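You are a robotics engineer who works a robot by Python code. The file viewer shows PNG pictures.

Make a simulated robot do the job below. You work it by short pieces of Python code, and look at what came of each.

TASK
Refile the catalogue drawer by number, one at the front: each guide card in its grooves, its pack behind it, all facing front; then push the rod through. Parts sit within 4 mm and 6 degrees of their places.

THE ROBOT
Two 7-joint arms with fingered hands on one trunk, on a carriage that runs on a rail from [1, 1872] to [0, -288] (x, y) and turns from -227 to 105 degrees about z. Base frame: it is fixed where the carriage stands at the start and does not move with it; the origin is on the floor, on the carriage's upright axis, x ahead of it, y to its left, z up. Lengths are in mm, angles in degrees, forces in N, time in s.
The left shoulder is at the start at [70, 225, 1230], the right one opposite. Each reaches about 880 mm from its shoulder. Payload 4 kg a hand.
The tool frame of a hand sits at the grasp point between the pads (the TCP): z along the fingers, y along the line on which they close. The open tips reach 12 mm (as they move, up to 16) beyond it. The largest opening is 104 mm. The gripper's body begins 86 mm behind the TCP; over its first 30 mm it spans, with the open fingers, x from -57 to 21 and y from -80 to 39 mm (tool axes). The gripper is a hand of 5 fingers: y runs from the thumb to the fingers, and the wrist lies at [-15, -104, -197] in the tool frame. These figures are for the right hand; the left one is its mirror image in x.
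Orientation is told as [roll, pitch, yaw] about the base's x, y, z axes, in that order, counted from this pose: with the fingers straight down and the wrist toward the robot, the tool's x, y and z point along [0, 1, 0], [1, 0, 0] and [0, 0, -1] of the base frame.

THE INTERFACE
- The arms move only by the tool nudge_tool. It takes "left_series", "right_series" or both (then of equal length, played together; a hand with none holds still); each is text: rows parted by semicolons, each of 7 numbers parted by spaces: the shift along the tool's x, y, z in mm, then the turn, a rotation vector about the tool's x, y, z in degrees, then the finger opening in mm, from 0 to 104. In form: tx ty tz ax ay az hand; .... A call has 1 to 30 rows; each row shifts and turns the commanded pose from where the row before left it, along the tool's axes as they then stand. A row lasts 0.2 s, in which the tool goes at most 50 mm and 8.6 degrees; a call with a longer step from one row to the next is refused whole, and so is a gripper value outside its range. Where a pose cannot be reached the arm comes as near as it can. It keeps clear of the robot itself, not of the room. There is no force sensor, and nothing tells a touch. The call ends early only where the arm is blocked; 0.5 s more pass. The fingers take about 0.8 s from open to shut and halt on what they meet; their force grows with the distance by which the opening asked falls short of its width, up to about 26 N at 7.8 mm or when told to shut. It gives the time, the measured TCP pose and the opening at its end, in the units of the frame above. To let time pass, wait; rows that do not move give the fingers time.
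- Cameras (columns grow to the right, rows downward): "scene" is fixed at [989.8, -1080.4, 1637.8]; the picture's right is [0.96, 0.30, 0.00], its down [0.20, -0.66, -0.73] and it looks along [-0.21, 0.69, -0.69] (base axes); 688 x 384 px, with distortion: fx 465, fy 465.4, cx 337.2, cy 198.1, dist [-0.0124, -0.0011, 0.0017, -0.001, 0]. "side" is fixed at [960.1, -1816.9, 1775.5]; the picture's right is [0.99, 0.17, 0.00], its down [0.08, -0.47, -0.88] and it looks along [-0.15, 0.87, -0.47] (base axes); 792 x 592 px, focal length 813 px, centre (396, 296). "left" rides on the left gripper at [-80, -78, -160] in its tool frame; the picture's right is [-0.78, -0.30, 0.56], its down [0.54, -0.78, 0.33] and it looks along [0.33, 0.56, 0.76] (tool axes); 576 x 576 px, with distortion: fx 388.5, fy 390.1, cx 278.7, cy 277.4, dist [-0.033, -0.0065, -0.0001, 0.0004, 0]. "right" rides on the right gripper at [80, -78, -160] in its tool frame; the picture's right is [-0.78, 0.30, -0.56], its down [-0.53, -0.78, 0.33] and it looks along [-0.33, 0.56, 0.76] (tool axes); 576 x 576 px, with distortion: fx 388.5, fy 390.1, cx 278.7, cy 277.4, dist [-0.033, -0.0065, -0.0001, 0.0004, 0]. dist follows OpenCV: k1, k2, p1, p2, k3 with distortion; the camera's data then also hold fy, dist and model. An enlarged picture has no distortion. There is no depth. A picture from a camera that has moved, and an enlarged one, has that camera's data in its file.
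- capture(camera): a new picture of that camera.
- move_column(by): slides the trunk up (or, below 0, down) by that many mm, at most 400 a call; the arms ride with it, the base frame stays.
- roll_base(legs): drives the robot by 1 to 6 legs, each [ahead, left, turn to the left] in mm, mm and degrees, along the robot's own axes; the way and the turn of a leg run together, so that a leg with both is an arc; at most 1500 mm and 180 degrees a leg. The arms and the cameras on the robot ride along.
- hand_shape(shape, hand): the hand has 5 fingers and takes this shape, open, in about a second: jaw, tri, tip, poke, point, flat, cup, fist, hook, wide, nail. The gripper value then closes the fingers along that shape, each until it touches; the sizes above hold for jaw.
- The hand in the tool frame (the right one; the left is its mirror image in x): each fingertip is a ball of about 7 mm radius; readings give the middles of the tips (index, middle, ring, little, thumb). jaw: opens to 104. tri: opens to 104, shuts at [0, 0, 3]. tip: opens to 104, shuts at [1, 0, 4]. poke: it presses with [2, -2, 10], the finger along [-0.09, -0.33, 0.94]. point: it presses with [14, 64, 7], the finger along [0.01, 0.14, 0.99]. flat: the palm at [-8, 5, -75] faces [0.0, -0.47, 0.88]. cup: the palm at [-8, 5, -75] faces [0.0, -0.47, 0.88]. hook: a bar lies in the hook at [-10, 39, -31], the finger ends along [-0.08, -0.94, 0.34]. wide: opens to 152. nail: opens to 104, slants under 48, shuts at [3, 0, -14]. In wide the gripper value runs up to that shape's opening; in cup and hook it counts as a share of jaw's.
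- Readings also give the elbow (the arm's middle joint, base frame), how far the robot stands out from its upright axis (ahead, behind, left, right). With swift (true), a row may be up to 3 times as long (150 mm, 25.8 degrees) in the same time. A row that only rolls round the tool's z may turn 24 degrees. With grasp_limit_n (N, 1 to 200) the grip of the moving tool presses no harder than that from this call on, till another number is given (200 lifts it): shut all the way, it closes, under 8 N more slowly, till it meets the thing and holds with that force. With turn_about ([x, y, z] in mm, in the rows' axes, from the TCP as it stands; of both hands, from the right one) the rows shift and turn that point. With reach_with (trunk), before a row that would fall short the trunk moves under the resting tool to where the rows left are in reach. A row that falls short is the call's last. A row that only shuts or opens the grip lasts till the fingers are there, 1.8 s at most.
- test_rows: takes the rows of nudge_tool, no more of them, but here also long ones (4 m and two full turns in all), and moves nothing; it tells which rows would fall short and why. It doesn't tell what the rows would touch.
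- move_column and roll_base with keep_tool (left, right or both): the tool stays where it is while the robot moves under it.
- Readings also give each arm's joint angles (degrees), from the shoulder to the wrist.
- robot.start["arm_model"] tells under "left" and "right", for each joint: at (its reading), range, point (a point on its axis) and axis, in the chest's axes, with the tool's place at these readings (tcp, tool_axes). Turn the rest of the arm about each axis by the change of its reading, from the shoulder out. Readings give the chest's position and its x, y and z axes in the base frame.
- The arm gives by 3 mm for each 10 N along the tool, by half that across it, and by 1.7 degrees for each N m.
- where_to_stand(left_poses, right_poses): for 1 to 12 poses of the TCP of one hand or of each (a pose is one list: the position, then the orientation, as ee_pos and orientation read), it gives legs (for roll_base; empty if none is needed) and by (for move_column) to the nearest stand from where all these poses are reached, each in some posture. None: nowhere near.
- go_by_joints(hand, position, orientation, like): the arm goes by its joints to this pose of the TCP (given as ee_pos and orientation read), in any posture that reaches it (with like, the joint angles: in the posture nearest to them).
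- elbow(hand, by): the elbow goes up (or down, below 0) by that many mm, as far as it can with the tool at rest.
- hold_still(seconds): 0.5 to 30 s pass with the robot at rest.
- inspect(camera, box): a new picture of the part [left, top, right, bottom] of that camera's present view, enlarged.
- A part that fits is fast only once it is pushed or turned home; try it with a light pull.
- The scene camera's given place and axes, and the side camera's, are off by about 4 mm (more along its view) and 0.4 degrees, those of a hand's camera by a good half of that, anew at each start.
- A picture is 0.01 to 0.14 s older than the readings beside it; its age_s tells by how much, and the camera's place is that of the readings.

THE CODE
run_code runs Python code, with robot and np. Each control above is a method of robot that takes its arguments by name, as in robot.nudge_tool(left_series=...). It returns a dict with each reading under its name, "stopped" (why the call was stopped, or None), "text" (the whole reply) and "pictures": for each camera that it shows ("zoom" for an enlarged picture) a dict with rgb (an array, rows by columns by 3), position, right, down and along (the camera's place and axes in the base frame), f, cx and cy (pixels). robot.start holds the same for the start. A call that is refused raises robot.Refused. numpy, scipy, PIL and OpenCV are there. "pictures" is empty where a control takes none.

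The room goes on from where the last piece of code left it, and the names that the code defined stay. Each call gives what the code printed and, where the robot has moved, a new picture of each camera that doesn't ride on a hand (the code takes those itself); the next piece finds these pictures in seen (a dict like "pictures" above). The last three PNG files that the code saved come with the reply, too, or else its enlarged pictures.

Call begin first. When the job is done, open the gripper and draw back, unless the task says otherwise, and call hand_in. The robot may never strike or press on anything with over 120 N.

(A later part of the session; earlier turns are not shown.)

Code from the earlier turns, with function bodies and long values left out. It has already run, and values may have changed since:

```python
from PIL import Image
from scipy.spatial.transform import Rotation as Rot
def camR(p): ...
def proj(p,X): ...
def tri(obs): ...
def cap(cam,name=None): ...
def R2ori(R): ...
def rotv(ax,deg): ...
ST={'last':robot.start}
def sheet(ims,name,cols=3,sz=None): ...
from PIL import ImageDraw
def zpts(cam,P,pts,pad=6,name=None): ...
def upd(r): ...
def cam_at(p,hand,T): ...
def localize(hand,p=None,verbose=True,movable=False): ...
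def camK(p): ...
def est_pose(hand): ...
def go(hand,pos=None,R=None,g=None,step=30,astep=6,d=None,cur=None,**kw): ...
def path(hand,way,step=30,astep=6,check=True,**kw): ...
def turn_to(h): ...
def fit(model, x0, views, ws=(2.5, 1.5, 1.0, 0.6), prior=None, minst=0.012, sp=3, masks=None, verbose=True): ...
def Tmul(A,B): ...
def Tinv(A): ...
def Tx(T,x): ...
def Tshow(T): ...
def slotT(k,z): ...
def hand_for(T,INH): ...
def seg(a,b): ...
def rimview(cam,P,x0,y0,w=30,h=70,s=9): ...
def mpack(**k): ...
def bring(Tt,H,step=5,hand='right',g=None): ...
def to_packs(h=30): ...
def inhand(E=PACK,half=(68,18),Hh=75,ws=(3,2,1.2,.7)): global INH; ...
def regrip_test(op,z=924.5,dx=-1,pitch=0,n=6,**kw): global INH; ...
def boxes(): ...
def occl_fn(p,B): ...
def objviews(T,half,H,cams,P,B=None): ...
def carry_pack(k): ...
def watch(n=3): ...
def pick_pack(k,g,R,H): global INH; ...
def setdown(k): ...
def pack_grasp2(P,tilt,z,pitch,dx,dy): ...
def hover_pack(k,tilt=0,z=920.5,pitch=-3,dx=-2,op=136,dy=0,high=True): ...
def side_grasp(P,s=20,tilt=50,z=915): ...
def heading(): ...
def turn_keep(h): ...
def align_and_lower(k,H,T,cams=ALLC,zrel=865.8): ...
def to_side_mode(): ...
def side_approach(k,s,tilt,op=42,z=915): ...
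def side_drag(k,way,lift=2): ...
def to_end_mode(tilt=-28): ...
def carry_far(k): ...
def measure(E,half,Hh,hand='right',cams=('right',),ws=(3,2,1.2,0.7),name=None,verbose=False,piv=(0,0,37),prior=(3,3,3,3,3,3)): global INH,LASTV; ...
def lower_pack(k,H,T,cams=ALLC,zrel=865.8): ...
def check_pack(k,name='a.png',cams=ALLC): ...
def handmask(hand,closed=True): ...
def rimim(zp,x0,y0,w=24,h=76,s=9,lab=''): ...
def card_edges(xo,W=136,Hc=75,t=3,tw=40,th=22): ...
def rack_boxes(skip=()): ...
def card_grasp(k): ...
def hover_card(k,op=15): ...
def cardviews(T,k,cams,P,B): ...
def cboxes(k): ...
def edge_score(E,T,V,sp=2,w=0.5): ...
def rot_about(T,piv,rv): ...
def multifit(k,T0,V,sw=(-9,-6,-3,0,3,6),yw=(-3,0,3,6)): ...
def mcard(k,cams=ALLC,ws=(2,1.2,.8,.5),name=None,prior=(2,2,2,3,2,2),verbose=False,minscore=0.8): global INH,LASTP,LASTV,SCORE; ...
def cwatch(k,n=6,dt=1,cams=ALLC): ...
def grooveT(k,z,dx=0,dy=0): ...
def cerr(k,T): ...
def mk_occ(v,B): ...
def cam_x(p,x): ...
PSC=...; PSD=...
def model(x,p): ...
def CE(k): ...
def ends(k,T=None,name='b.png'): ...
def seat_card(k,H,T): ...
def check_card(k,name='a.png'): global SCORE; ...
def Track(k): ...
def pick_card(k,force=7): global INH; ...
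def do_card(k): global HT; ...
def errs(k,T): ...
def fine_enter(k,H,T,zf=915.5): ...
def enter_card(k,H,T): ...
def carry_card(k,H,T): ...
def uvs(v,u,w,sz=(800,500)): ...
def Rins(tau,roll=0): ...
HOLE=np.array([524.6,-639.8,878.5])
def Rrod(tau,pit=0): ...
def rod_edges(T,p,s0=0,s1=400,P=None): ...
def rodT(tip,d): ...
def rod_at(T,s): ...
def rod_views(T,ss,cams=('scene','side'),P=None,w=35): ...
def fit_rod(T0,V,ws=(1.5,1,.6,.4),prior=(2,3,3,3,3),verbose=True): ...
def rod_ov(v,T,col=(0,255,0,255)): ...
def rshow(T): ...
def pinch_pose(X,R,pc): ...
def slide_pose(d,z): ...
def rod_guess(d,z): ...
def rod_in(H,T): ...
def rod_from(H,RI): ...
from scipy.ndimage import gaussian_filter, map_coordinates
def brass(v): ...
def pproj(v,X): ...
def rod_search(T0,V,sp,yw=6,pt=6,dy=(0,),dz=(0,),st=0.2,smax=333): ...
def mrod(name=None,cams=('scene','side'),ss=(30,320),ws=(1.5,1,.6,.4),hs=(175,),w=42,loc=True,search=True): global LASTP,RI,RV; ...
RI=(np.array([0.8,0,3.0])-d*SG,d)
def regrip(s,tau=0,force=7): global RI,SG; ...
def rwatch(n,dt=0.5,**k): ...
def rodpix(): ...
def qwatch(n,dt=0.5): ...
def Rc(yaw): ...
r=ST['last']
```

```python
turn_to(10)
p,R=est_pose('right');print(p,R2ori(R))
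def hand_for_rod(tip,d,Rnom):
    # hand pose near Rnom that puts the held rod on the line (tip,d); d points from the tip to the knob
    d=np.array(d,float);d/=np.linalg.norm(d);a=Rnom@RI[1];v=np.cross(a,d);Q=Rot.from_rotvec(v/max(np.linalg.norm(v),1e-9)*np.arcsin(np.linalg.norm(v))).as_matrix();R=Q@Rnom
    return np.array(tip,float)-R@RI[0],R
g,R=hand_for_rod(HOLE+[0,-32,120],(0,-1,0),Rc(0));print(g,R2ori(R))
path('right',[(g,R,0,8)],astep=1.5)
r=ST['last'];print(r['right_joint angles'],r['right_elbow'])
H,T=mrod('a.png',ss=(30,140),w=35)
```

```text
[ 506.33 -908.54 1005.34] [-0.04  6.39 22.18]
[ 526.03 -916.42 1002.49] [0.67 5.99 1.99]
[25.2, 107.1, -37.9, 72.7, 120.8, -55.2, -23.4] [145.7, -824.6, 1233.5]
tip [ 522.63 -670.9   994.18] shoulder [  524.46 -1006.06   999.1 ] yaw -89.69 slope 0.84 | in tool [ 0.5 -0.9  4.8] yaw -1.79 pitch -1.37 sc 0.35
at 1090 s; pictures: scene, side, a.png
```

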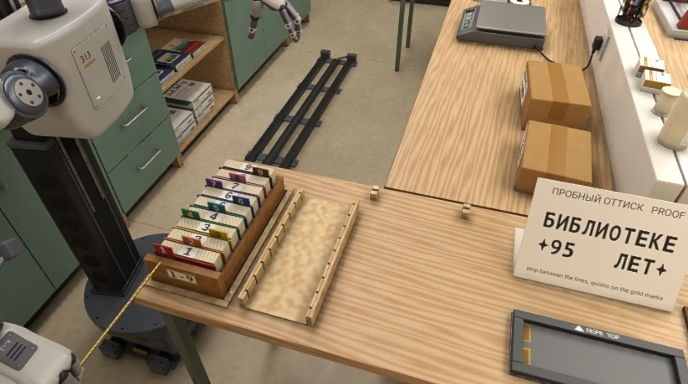

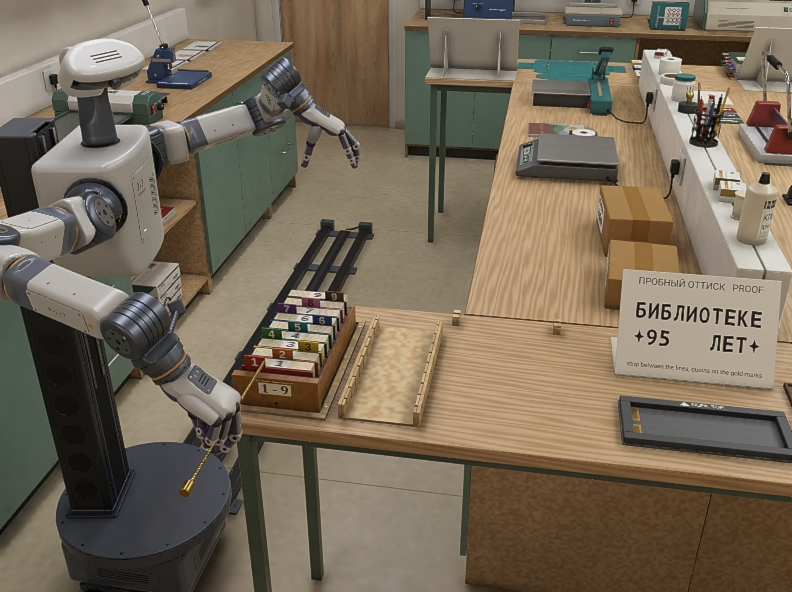

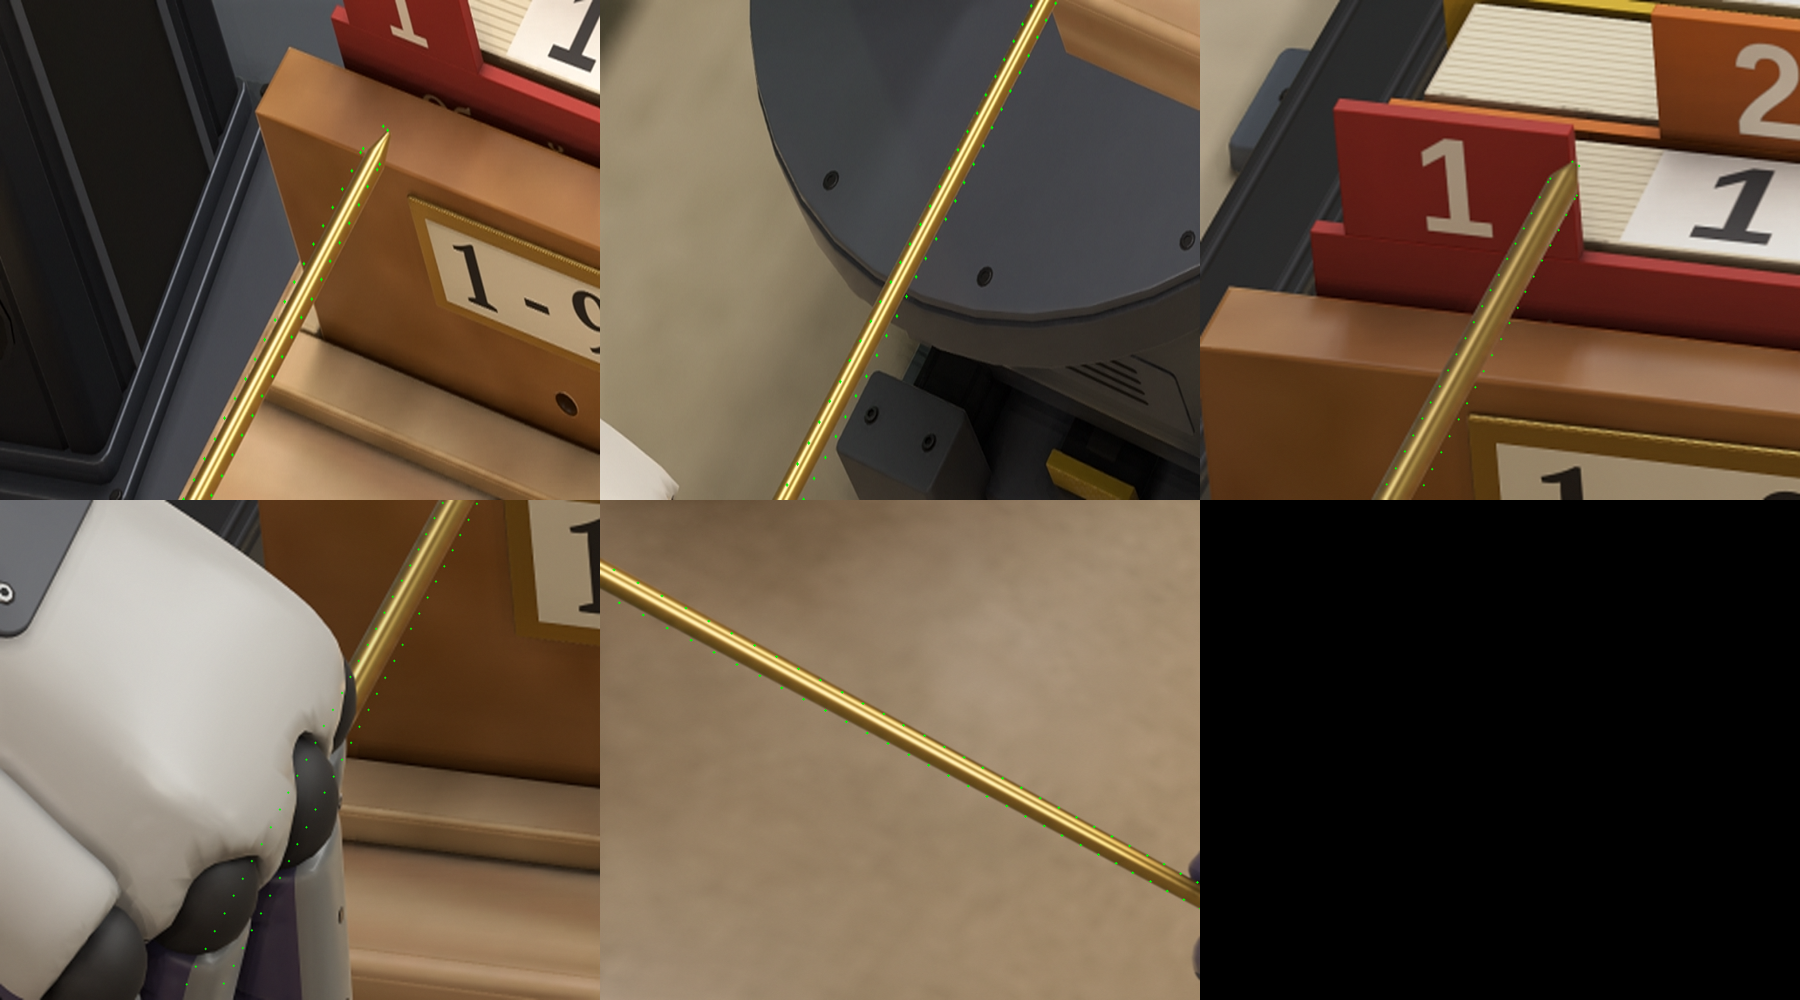

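```python
g,R=hand_for_rod(HOLE+[0,-24,3],(0,-1,0),Rc(0));print(g,R2ori(R))
dE=H[0]-est_pose('right')[0];print(dE)
path('right',[(g-dE+[0,-4,25],R,0,10),(g-dE,R,0,4)],astep=1.5)
r=ST['last'];print(r['right_joint angles'],r['right_elbow'],r['right_fingertips'])
P=localize('right',movable=True);Image.fromarray(P['rgb']).save('b.png')
H,T=mrod(ss=(15,110),w=25)
def tipviews(T,name='a.png',w=16):
    X=T[0];V=[]
    for c,PP in(('scene',PSC),('side',PSD)):
        V.append(zpts(c,PP,[Y+np.array([a,b,cc]) for Y in (X,HOLE) for a in(-w,w) for b in(-w*.6,w*.3) for cc in(-4,4)],pad=0))
    ims=[]
    for v in V:
        im=rod_ov(v,T);d=ImageDraw.Draw(im,'RGBA')
        for a in np.radians(np.arange(0,360,30)):
            u,w_=proj(v,HOLE+3.35*np.array([np.cos(a),0,np.sin(a)]))[0]+.5;d.ellipse([u-1,w_-1,u+1,w_+1],fill=(0,255,255,255))
        ims.append(im.resize((int(im.width*700/im.height),700),Image.BICUBIC))
    S=Image.new('RGB',(sum(i.width for i in ims),700));x=0
    for i in ims: S.paste(i,(x,0));x+=i.width
    S.save(name);return V
V=tipviews(T)
```

```text
[ 526.05 -909.38  886.14] [1.56 5.98 1.8 ]
[ 0.31 -0.    0.06]
[26.7, 100.7, -51.9, 73.8, 123.0, -40.9, -26.8] [156.5, -831.6, 1196.0] [[9.1, 5.9, 3.4], [-9.0, 4.7, 4.0], [-24.8, -4.4, -64.0], [-36.2, -6.3, -69.2], [0.3, -9.8, 3.0]]
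localize: few 3
localize: few 3
tip [ 524.49 -663.29  875.11] shoulder [ 523.79 -998.35  884.85] yaw -90.12 slope 1.66 | in tool [ 1.4 -1.7  3.5] yaw -2.12 pitch -3.00 sc 0.23
at 1093 s; pictures: scene, side, b.png
```

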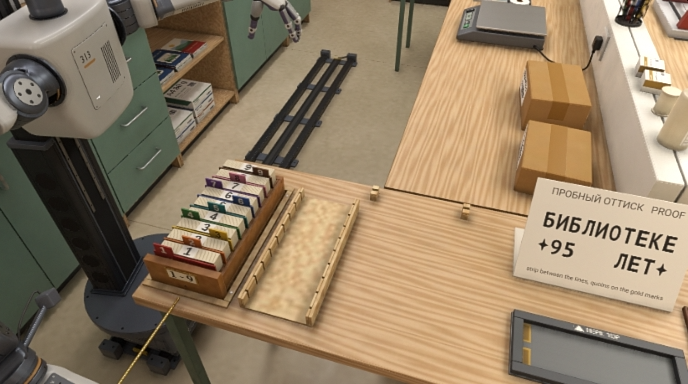

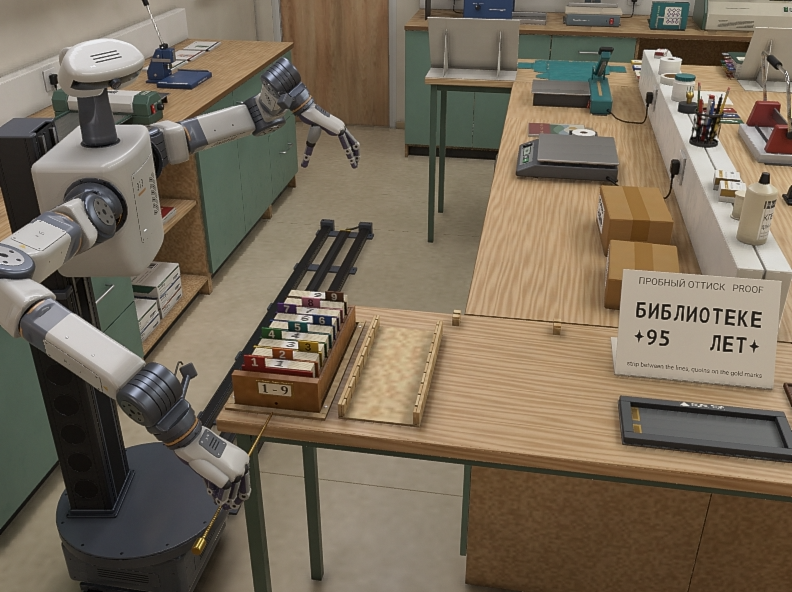

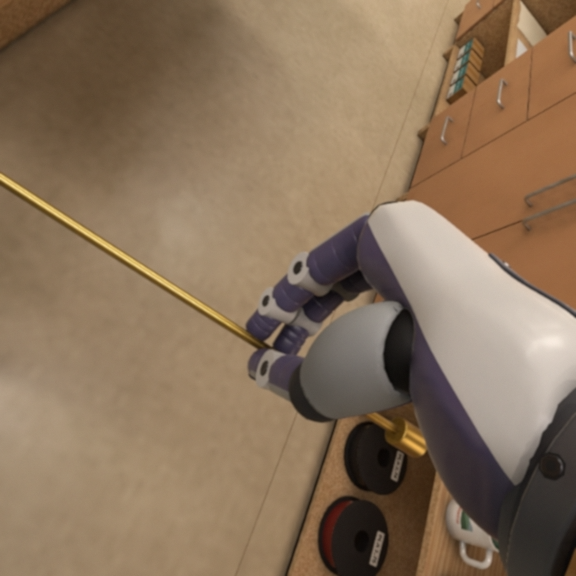

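```python
import os;print(Image.open('a.png').size)
Image.open('a.png').resize((1600,int(1600*700/Image.open('a.png').width))).save('c.png')
```

```text
(2196, 700)
at 1093 s; pictures: c.png
```

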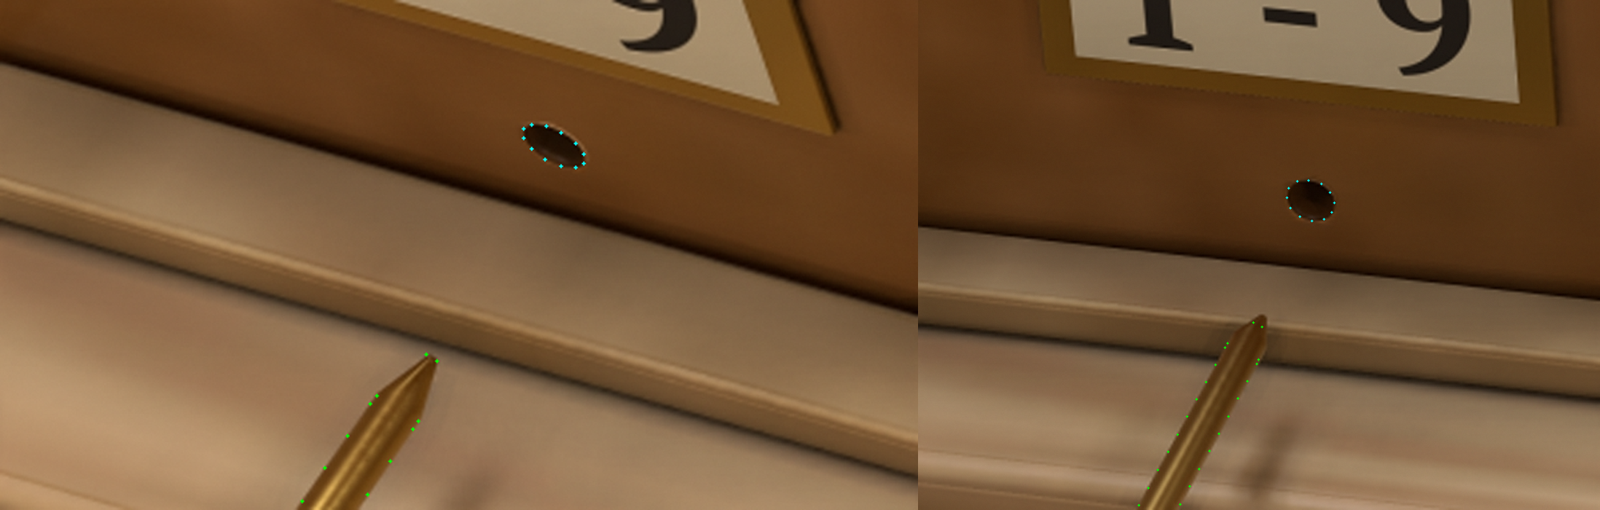

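```python
def tip_meas(T,name='c.png',w=12):
    V=[];obs=[];ims=[]
    for c,PP in(('scene',PSC),('side',PSD)):
        v=zpts(c,PP,[T[0]+np.array([a,b,cc]) for a in(-w,w) for b in(-20,8) for cc in(-3,3)],pad=0);V.append(v)
        # refit the centre line in this view alone, then look for the end along it
        def model(x,p):
            n=np.cross(T[1][:,0],v['position']-T[0]);n/=np.linalg.norm(n);TT=rodT(T[0]+n*x[0],T[1][:,0]+n*x[1]/30)
            return [e for e in rod_edges(TT,p) if 6<e[0][0]<40],TT,p
        x=fit(model,np.zeros(2),[v],ws=(1.0,.6,.4),prior=np.array([1.5,.2]),sp=0.5,verbose=False);TT=model(x,v)[1]
        a=proj(v,TT[0])[0];b=proj(v,rod_at(TT,10))[0];d=(a-b)/np.linalg.norm(a-b);sc=v['f']/((T[0]-v['position'])@camR(v)[2])
        ts=np.arange(-2.0,2.5,0.03)*sc;img=gaussian_filter(v['rgb'].astype(float),(1,1,0));pts=a+ts[:,None]*d
        pr=np.stack([map_coordinates(img[...,k],[pts[:,1],pts[:,0]],order=1) for k in range(3)],1)
        bg=pr[-12:].mean(0);df=np.linalg.norm(pr-bg,axis=1);th=max(8,0.45*np.median(df[:40]));i=np.where(df>th)[0];i=i[-1] if len(i) else len(ts)//2
        q=a+(ts[i]-0.7*sc)*d;obs.append((v,q))
        im=rod_ov(v,T);dr=ImageDraw.Draw(im,'RGBA');dr.ellipse([q[0]-1,q[1]-1,q[0]+2,q[1]+2],fill=(255,0,255,255))
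        for an in np.radians(np.arange(0,360,30)):
            u,w_=proj(v,HOLE+3.35*np.array([np.cos(an),0,np.sin(an)]))[0]+.5;dr.ellipse([u-1,w_-1,u+1,w_+1],fill=(0,255,255,255))
        s=sc*14;ims.append(im.crop((int(a[0]-s),int(a[1]-s),int(a[0]+s),int(a[1]+s))).resize((700,700),Image.BICUBIC))
    X,res=tri(obs);sheet(ims,name,2)
    print('tip tri',(X-HOLE).round(2),np.round(res,2),' fit',(rod_at(T,0.7)-HOLE).round(2));return X
X=tip_meas(T)
```

```text
tip tri [ -0.24 -22.1   -3.75] [0.02 0.02]  fit [ -0.11 -24.19  -3.37]
at 1093 s; pictures: c.png
```

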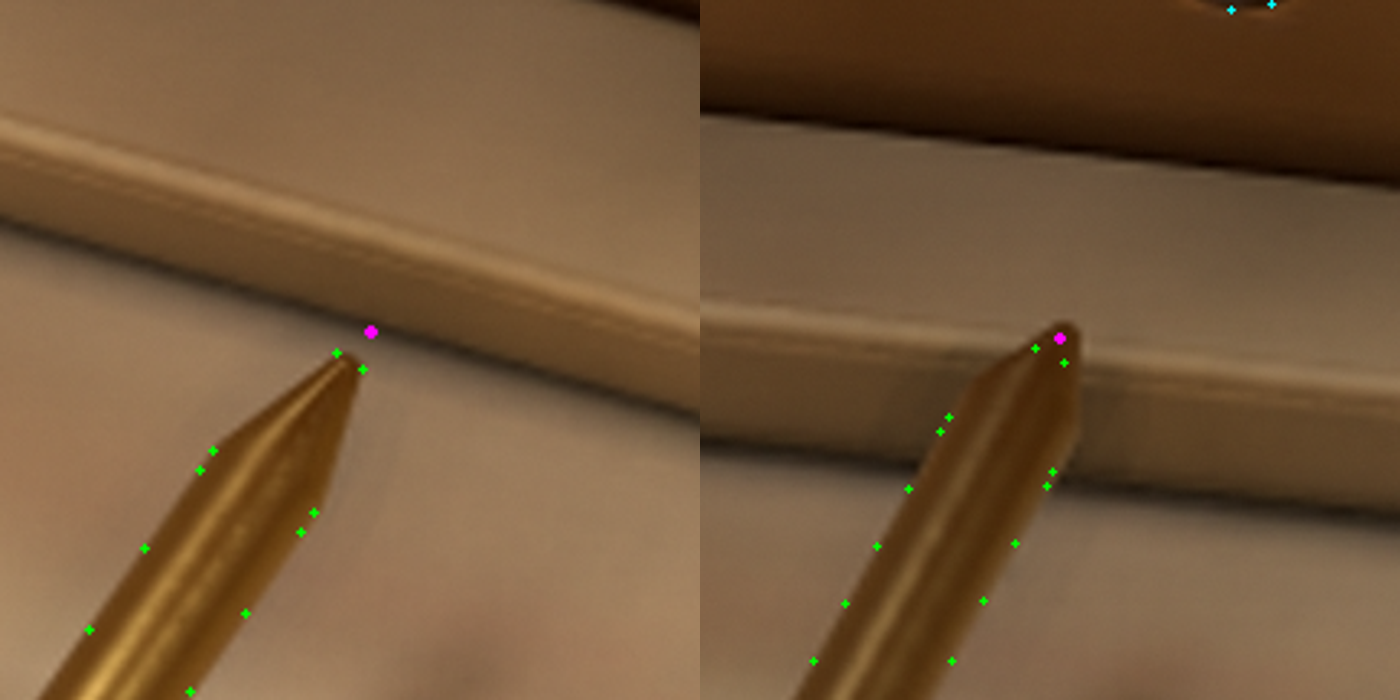

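```python
def tip_meas(T,name='c.png',w=12):
    obs=[];ims=[]
    for c,PP in(('scene',PSC),('side',PSD)):
        v=zpts(c,PP,[T[0]+np.array([a,b,cc]) for a in(-w,w) for b in(-20,8) for cc in(-3,3)],pad=0)
        def model(x,p):
            n=np.cross(T[1][:,0],v['position']-T[0]);n/=np.linalg.norm(n);TT=rodT(T[0]+n*x[0],T[1][:,0]+n*x[1]/30)
            return [e for e in rod_edges(TT,p) if 6<e[0][0]<40],TT,p
        x=fit(model,np.zeros(2),[v],ws=(1.0,.6,.4),prior=np.array([1.5,.2]),sp=0.5,verbose=False);TT=model(x,v)[1]
        a=proj(v,TT[0])[0];b=proj(v,rod_at(TT,10))[0];d=(a-b)/np.linalg.norm(a-b);sc=v['f']/((T[0]-v['position'])@camR(v)[2])
        ex=proj(v,TT[0]+[1,0,0])[0]-a;ex/=np.linalg.norm(ex)
        ts=np.arange(-2.5,2.5,0.03)*sc;img=gaussian_filter(v['rgb'].astype(float),(.8,.8,0))
        def prof(o):
            pts=a+ts[:,None]*d+o*sc*ex;return np.stack([map_coordinates(img[...,k],[pts[:,1],pts[:,0]],order=1) for k in range(3)],1)
        bg=(prof(2.8)+prof(-2.8))/2;df=np.mean([np.linalg.norm(prof(o)-bg,axis=1) for o in(-.2,0,.2)],0)
        th=max(7,0.45*np.median(df[:35]));i=np.where(df>th)[0];i=i[-1] if len(i) else len(ts)//2
        q=a+(ts[i]-0.7*sc)*d;obs.append((v,q))
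        im=rod_ov(v,T);dr=ImageDraw.Draw(im,'RGBA');dr.ellipse([q[0]-1,q[1]-1,q[0]+2,q[1]+2],fill=(255,0,255,255))
        for an in np.radians(np.arange(0,360,30)):
            u,w_=proj(v,HOLE+3.35*np.array([np.cos(an),0,np.sin(an)]))[0]+.5;dr.ellipse([u-1,w_-1,u+1,w_+1],fill=(0,255,255,255))
        s=sc*14;ims.append(im.crop((int(a[0]-s),int(a[1]-s),int(a[0]+s),int(a[1]+s))).resize((700,700),Image.BICUBIC))
    X,res=tri(obs);sheet(ims,name,2)
    print('tip tri',(X-HOLE).round(2),np.round(res,2),' fit',(rod_at(T,0.7)-HOLE).round(2));return X
X=tip_meas(T,'a.png')
g,R=hand_for_rod(HOLE+[-0.6,-11,-0.8],(0,-1,0),Rc(0))
go('right',g,R,cur=H,step=2.5,astep=0.5)
upd(robot.hold_still(seconds=0.5))
H,T=mrod(ss=(15,110),w=25,loc=False);X=tip_meas(T)
```

```text
tip tri [  1.34 -25.71  -0.81] [0.11 0.11]  fit [ -0.11 -24.19  -3.37]
tip [ 524.95 -651.27  878.32] shoulder [ 524.15 -986.47  877.64] yaw -90.14 slope -0.12 | in tool [ 1.  -2.1  3. ] yaw -2.22 pitch -2.74 sc 0.26
tip tri [  0.61 -12.64   0.16] [0.02 0.02]  fit [  0.34 -12.17  -0.18]
at 1096 s; pictures: scene, side, a.png, c.png
```

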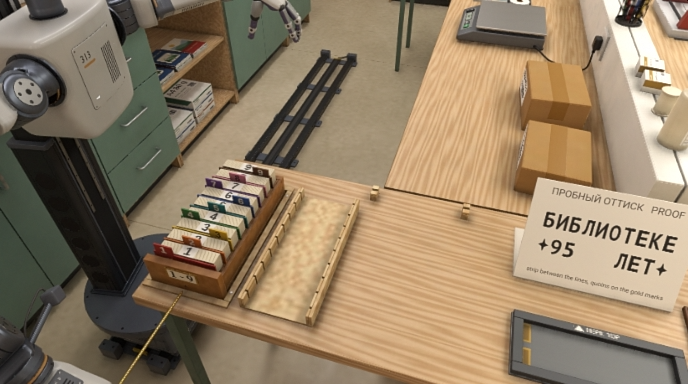

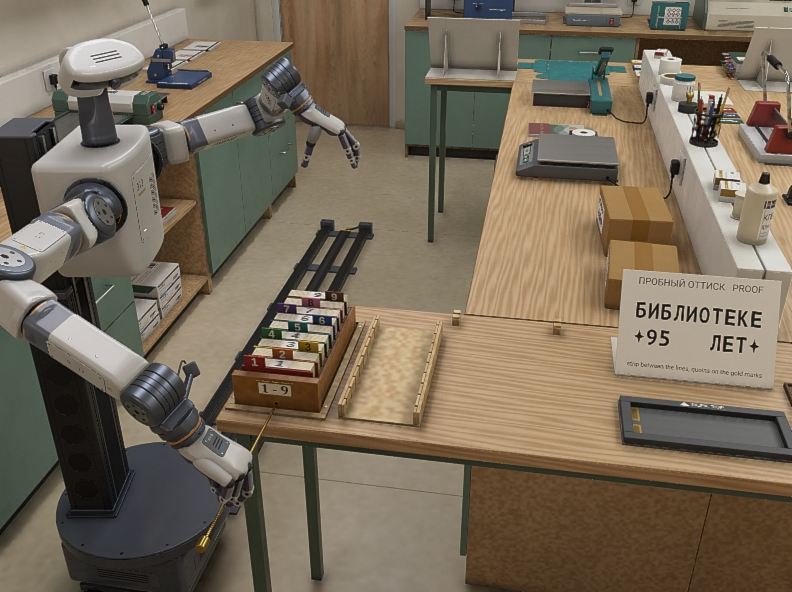

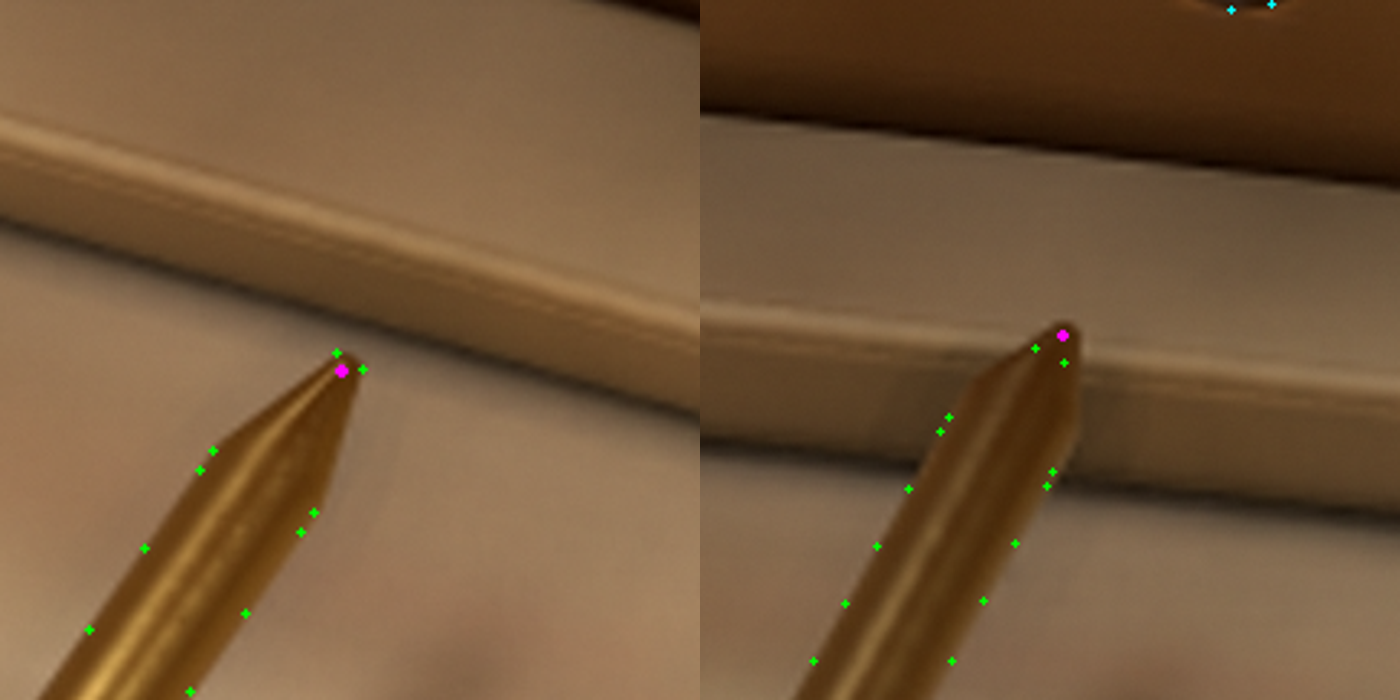

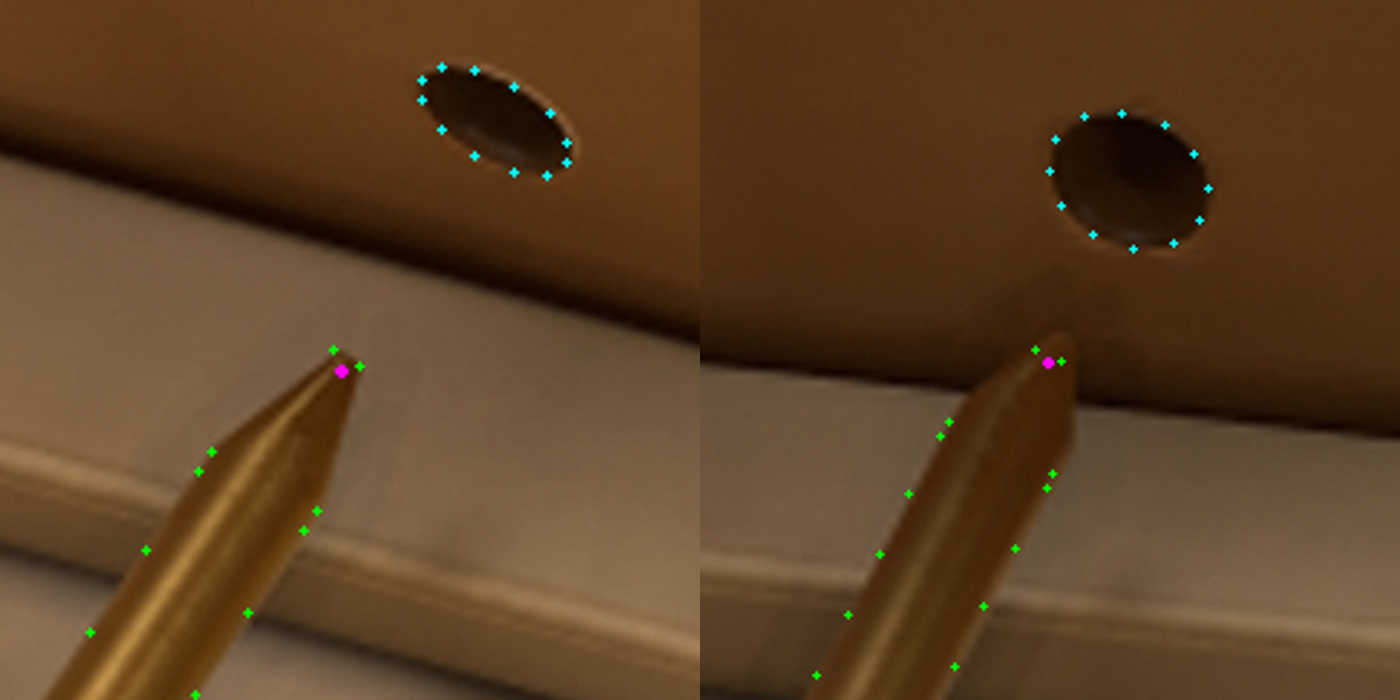

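```python
p,R=est_pose('right')
path('right',[(p+[-1.0,6,-1.0],R,0,2),(p+[-1.0,16.5,-1.0],R,0,2)])
def holeview(name='c.png',w=16):
    ims=[]
    for c,PP in(('scene',PSC),('side',PSD)):
        v=zpts(c,PP,[HOLE+np.array([a,b,cc]) for a in(-12,12) for b in(-20,8) for cc in(-3,3)],pad=0);im=Image.fromarray(np.clip(v['rgb']*1.5,0,255).astype(np.uint8));dr=ImageDraw.Draw(im,'RGBA')
        for an in np.radians(np.arange(0,360,30)):
            u,w_=proj(v,HOLE+3.35*np.array([np.cos(an),0,np.sin(an)]))[0]+.5;dr.point([u,w_],fill=(0,255,255,255))
        a=proj(v,HOLE+[0,-6,0])[0];s=v['f']/((HOLE-v['position'])@camR(v)[2])*w;ims.append(im.crop((int(a[0]-s),int(a[1]-s),int(a[0]+s),int(a[1]+s))).resize((700,700),Image.BICUBIC))
    sheet(ims,name,2)
holeview()
H,T=mrod(ss=(35,110),w=25,loc=False);print(ST['last']['right_fingertips'])
```

```text
tip [ 523.59 -634.7   876.29] shoulder [ 521.87 -969.9   875.62] yaw -90.29 slope -0.11 | in tool [ 0.9 -2.1  3.9] yaw -2.43 pitch -2.74 sc 0.25
[[9.1, 5.9, 3.4], [-9.0, 4.7, 4.0], [-24.8, -4.4, -64.0], [-36.2, -6.3, -69.2], [0.3, -9.8, 3.0]]
at 1098 s; pictures: scene, side, c.png
```

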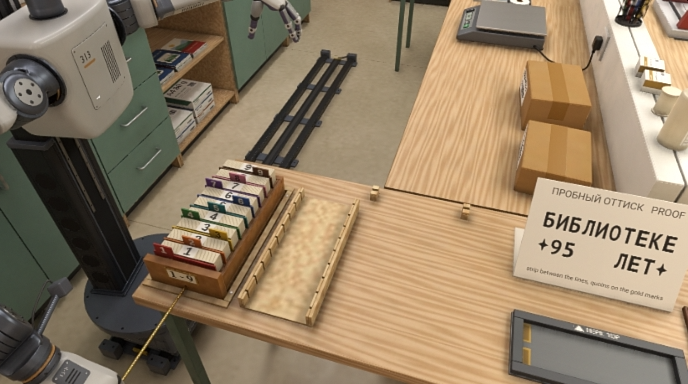

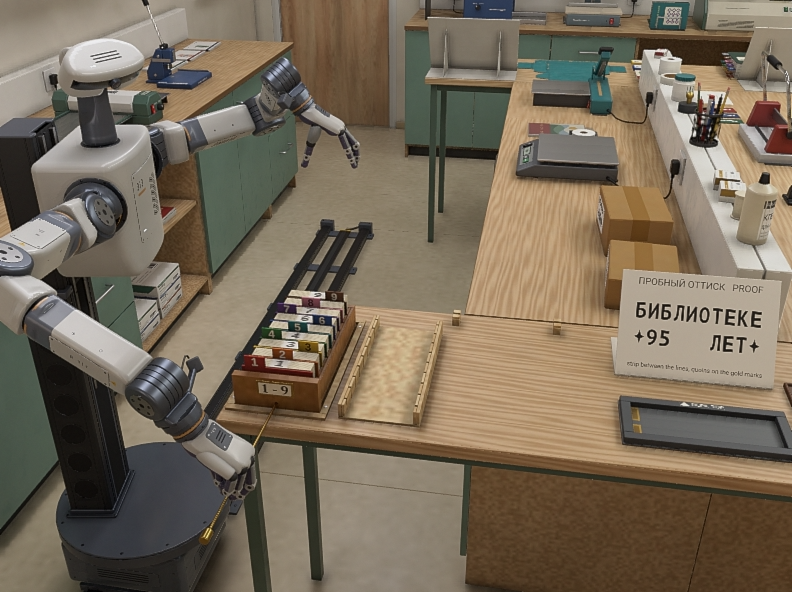

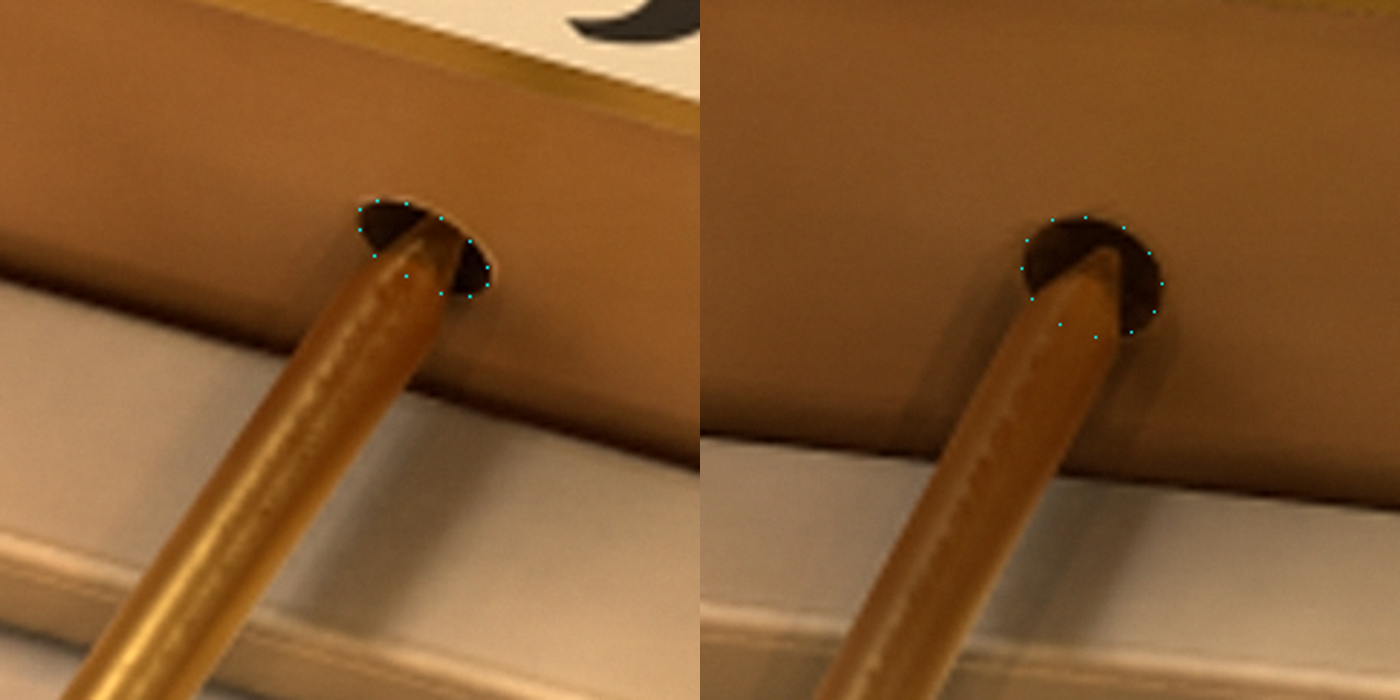

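```python
def knob_edges(T,p):
    o=(np.array(p['position'])-T[0])@T[1];n=np.array([0,-o[2],o[1]]);n/=np.linalg.norm(n);m=np.cross([1,0,0],n);ex=np.array([1.,0,0])
    if m@o<0: m=-m
    E=[e for e in rod_edges(T,p) if e[0][0]>270];L=335.2
    endvis=o[0]>L+20
    def arc(s,R,sg):
        A=np.radians(np.arange(-75,76,15));Pp=[ex*s+R*(np.sin(a)*n+sg*np.cos(a)*m) for a in A];return [seg(a,b) for a,b in zip(Pp[:-1],Pp[1:])]
    return E+(arc(L+19.3,7.6,-1)+arc(L+.2,7.9,1) if endvis else arc(L+.2,7.9,-1))
def fit_knob(T0,V,ws=(3,2,1.2,.7,.5),prior=(6,.8,.8)):
    def model(x,p):
        T=(T0[0]+T0[1]@x,T0[1]);return knob_edges(T,p),T,p
    x=fit(model,np.zeros(3),V,ws=ws,prior=np.array(prior,float),sp=1.0,verbose=False);return (T0[0]+T0[1]@x,T0[1]),x
def knob_ov(v,T):
    im=Image.fromarray(v['rgb']);d=ImageDraw.Draw(im,'RGBA')
    for a,b,_ in knob_edges(T,v):
        for u,w in proj(v,T[0]+np.linspace(a,b,max(2,int(np.linalg.norm(b-a)/2)))@T[1].T)+.5: d.ellipse([u-1,w-1,u+1,w+1],fill=(0,255,0,255))
    return im
def mknob(T0,cams=('right','side'),name='a.png'):
    P=cam_at(cap('right'),'right',est_pose('right'));V=rod_views(T0,(340,),cams,P,w=22);T,x=fit_knob(T0,V)
    if name: sheet([knob_ov(v,T) for v in V],name,len(V),(600,500))
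    print('knob shoulder',rod_at(T,335.2).round(1),'shift',x.round(2),'depth in',round(rod_at(T,335.2)[1]+335.2-HOLE[1],1));return T,x
T1,x=mknob(T,name='b.png');RI=rod_in(est_pose('right'),T1)
p,R=est_pose('right')
path('right',[(p+[1.0,14,0.8],R,0,2.5),(p+[1.0,40,0.8],R,0,2.5)])
H=est_pose('right');print(H[0],ST['last']['right_fingertips'])
T2,x=mknob(rod_from(H,RI));holeview()
```

```text
knob shoulder [ 522.1 -970.4  877. ] shift [0.46 0.21 1.35] depth in 4.6
[ 525.85 -841.51  881.15] [[9.1, 5.9, 3.4], [-9.0, 4.7, 4.0], [-24.8, -4.4, -64.0], [-36.2, -6.3, -69.2], [0.3, -9.8, 3.0]]
knob shoulder [ 523.1 -930.4  878.5] shift [-0.75  0.2  -0.34] depth in 44.6
at 1102 s; pictures: scene, side, b.png, a.png, c.png
```

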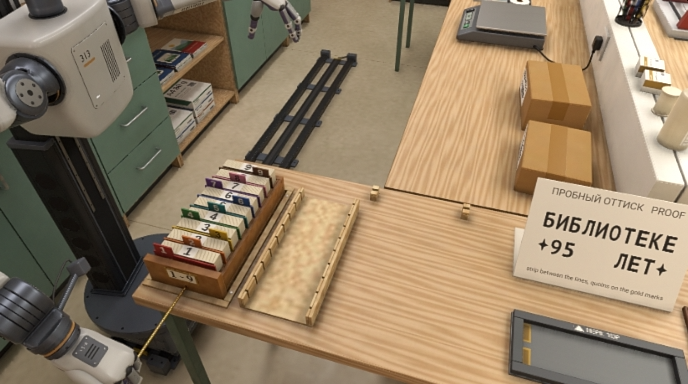

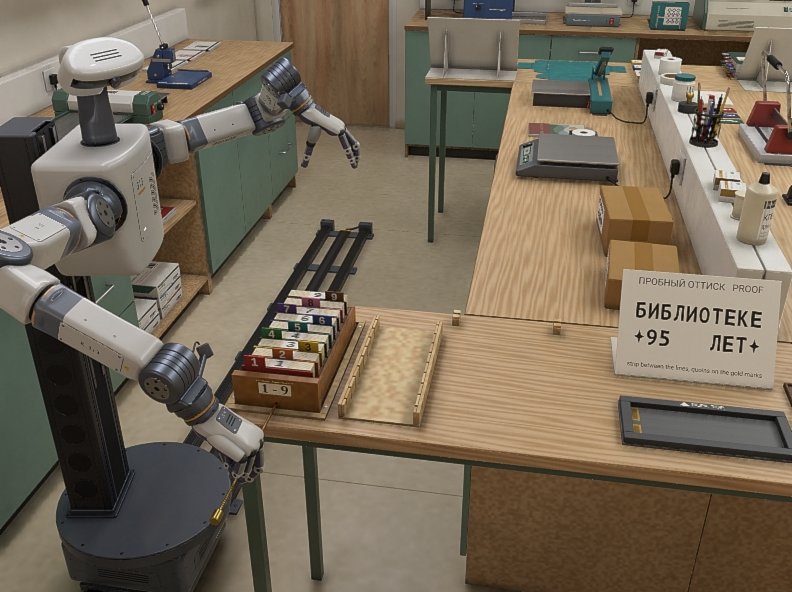

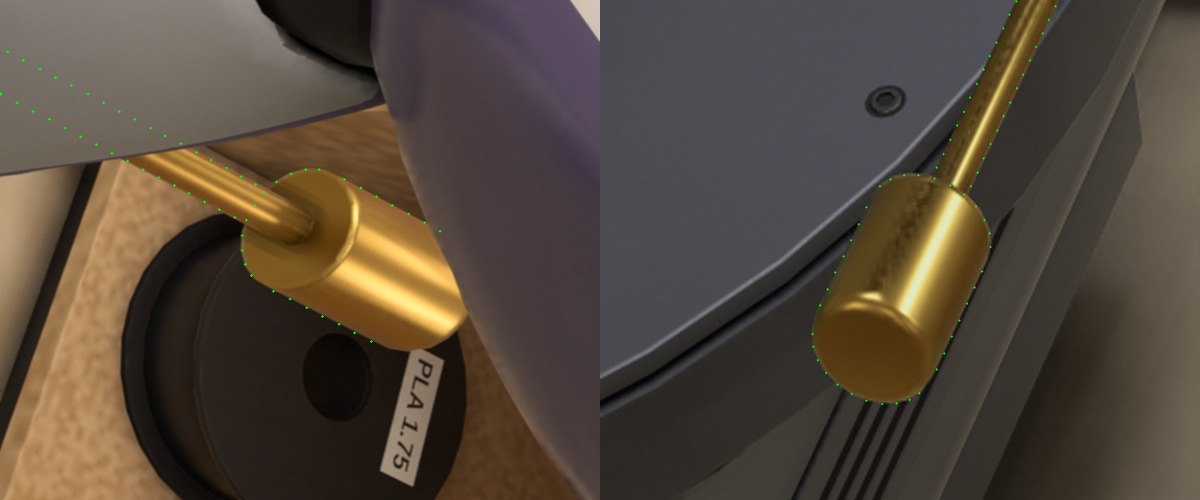

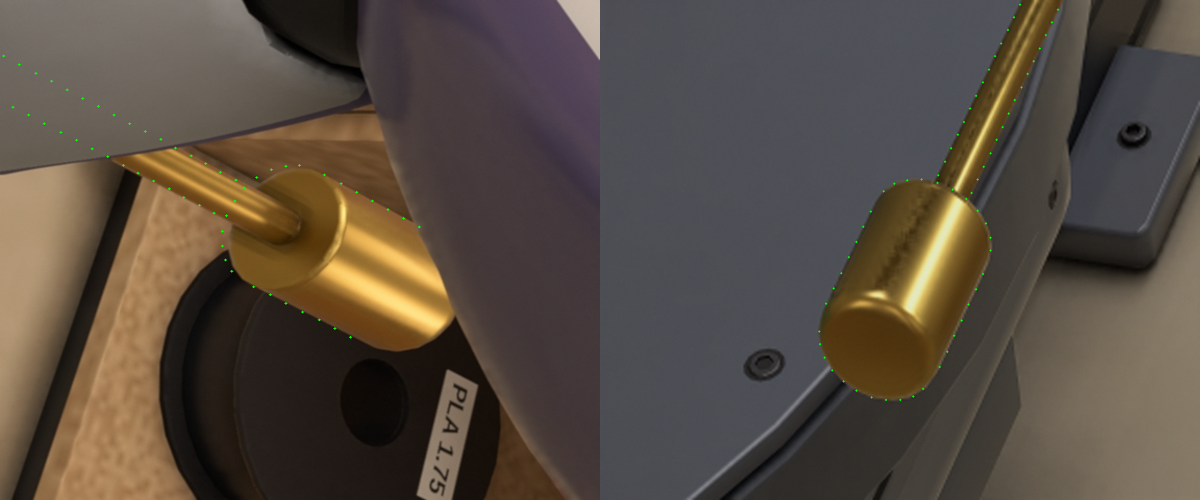

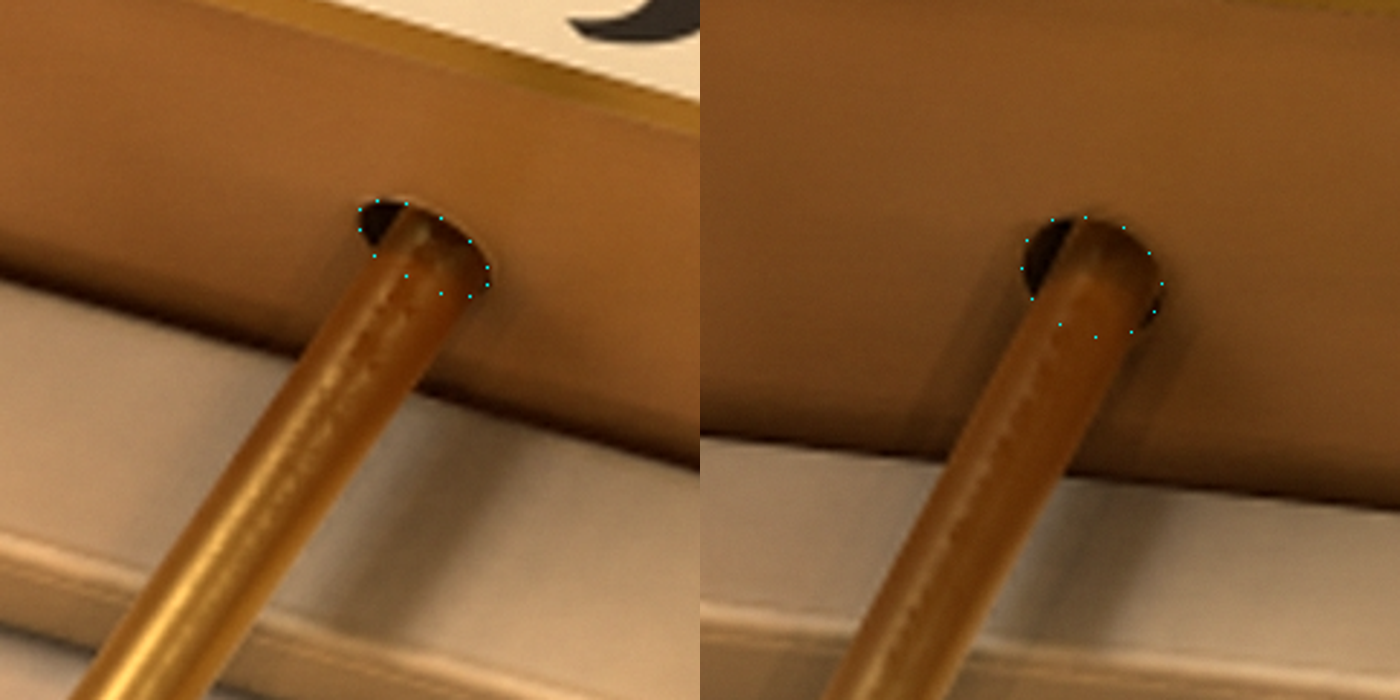

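```python
RI=rod_in(est_pose('right'),T2)
def feed(dy,dx=0,dz=0,step=2.5,name='a.png'):
    global RI
    p,R=est_pose('right')
    path('right',[(p+[dx,min(8,dy/2),dz],R,0,step),(p+[dx,dy,dz],R,0,step)])
    H=est_pose('right');r=ST['last'];print(H[0].round(1),r['right_fingertips'][:2],r['right_fingertips'][4],r['right_joint angles'])
    T,x=mknob(rod_from(H,RI),name=name);slip=(H[1].T@(rod_at(T,335.2)-H[0]))[0]-KX0;print('   slip so far %.1f'%slip);RI=rod_in(H,T);return T,slip
H=est_pose('right');KX0=(H[1].T@(rod_at(T2,335.2)-H[0]))[0]
T,s=feed(34,dx=1.2)
for i in range(2):
    if abs(s)>2.5: break
    k=rod_at(T,335.2);T,s=feed(34,dx=np.clip(524.6-k[0],-.7,.7)*.6,dz=np.clip(878.2-k[2],-.7,.7)*.6)
holeview()
```

```text
[ 528.5 -806.   881.9] [[9.1, 5.9, 3.4], [-9.0, 4.7, 4.0]] [0.3, -9.8, 3.0] [18.2, 104.9, -45.4, 93.4, 108.8, -32.5, -2.1]
knob shoulder [ 526.5 -895.7  879.7] shift [0.82 0.68 0.49] depth in 79.3
   slip so far -0.8
[ 526.8 -772.1  880.4] [[9.1, 5.9, 3.4], [-9.0, 4.7, 4.0]] [0.3, -9.8, 3.0] [13.2, 106.4, -41.0, 99.3, 101.7, -30.5, 8.5]
knob shoulder [ 524.4 -860.9  877.8] shift [-0.91 -0.49 -0.44] depth in 114.1
   slip so far 0.1
[ 528.6 -737.2  882. ] [[9.1, 5.9, 3.4], [-9.0, 4.7, 4.0]] [0.3, -9.8, 3.0] [10.2, 106.2, -36.4, 104.4, 92.3, -31.2, 20.3]
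knob shoulder [ 526.7 -827.4  880.2] shift [1.39 0.6  0.91] depth in 147.6
   slip so far -1.3
at 1112 s; pictures: scene, side, a.png, c.png
```

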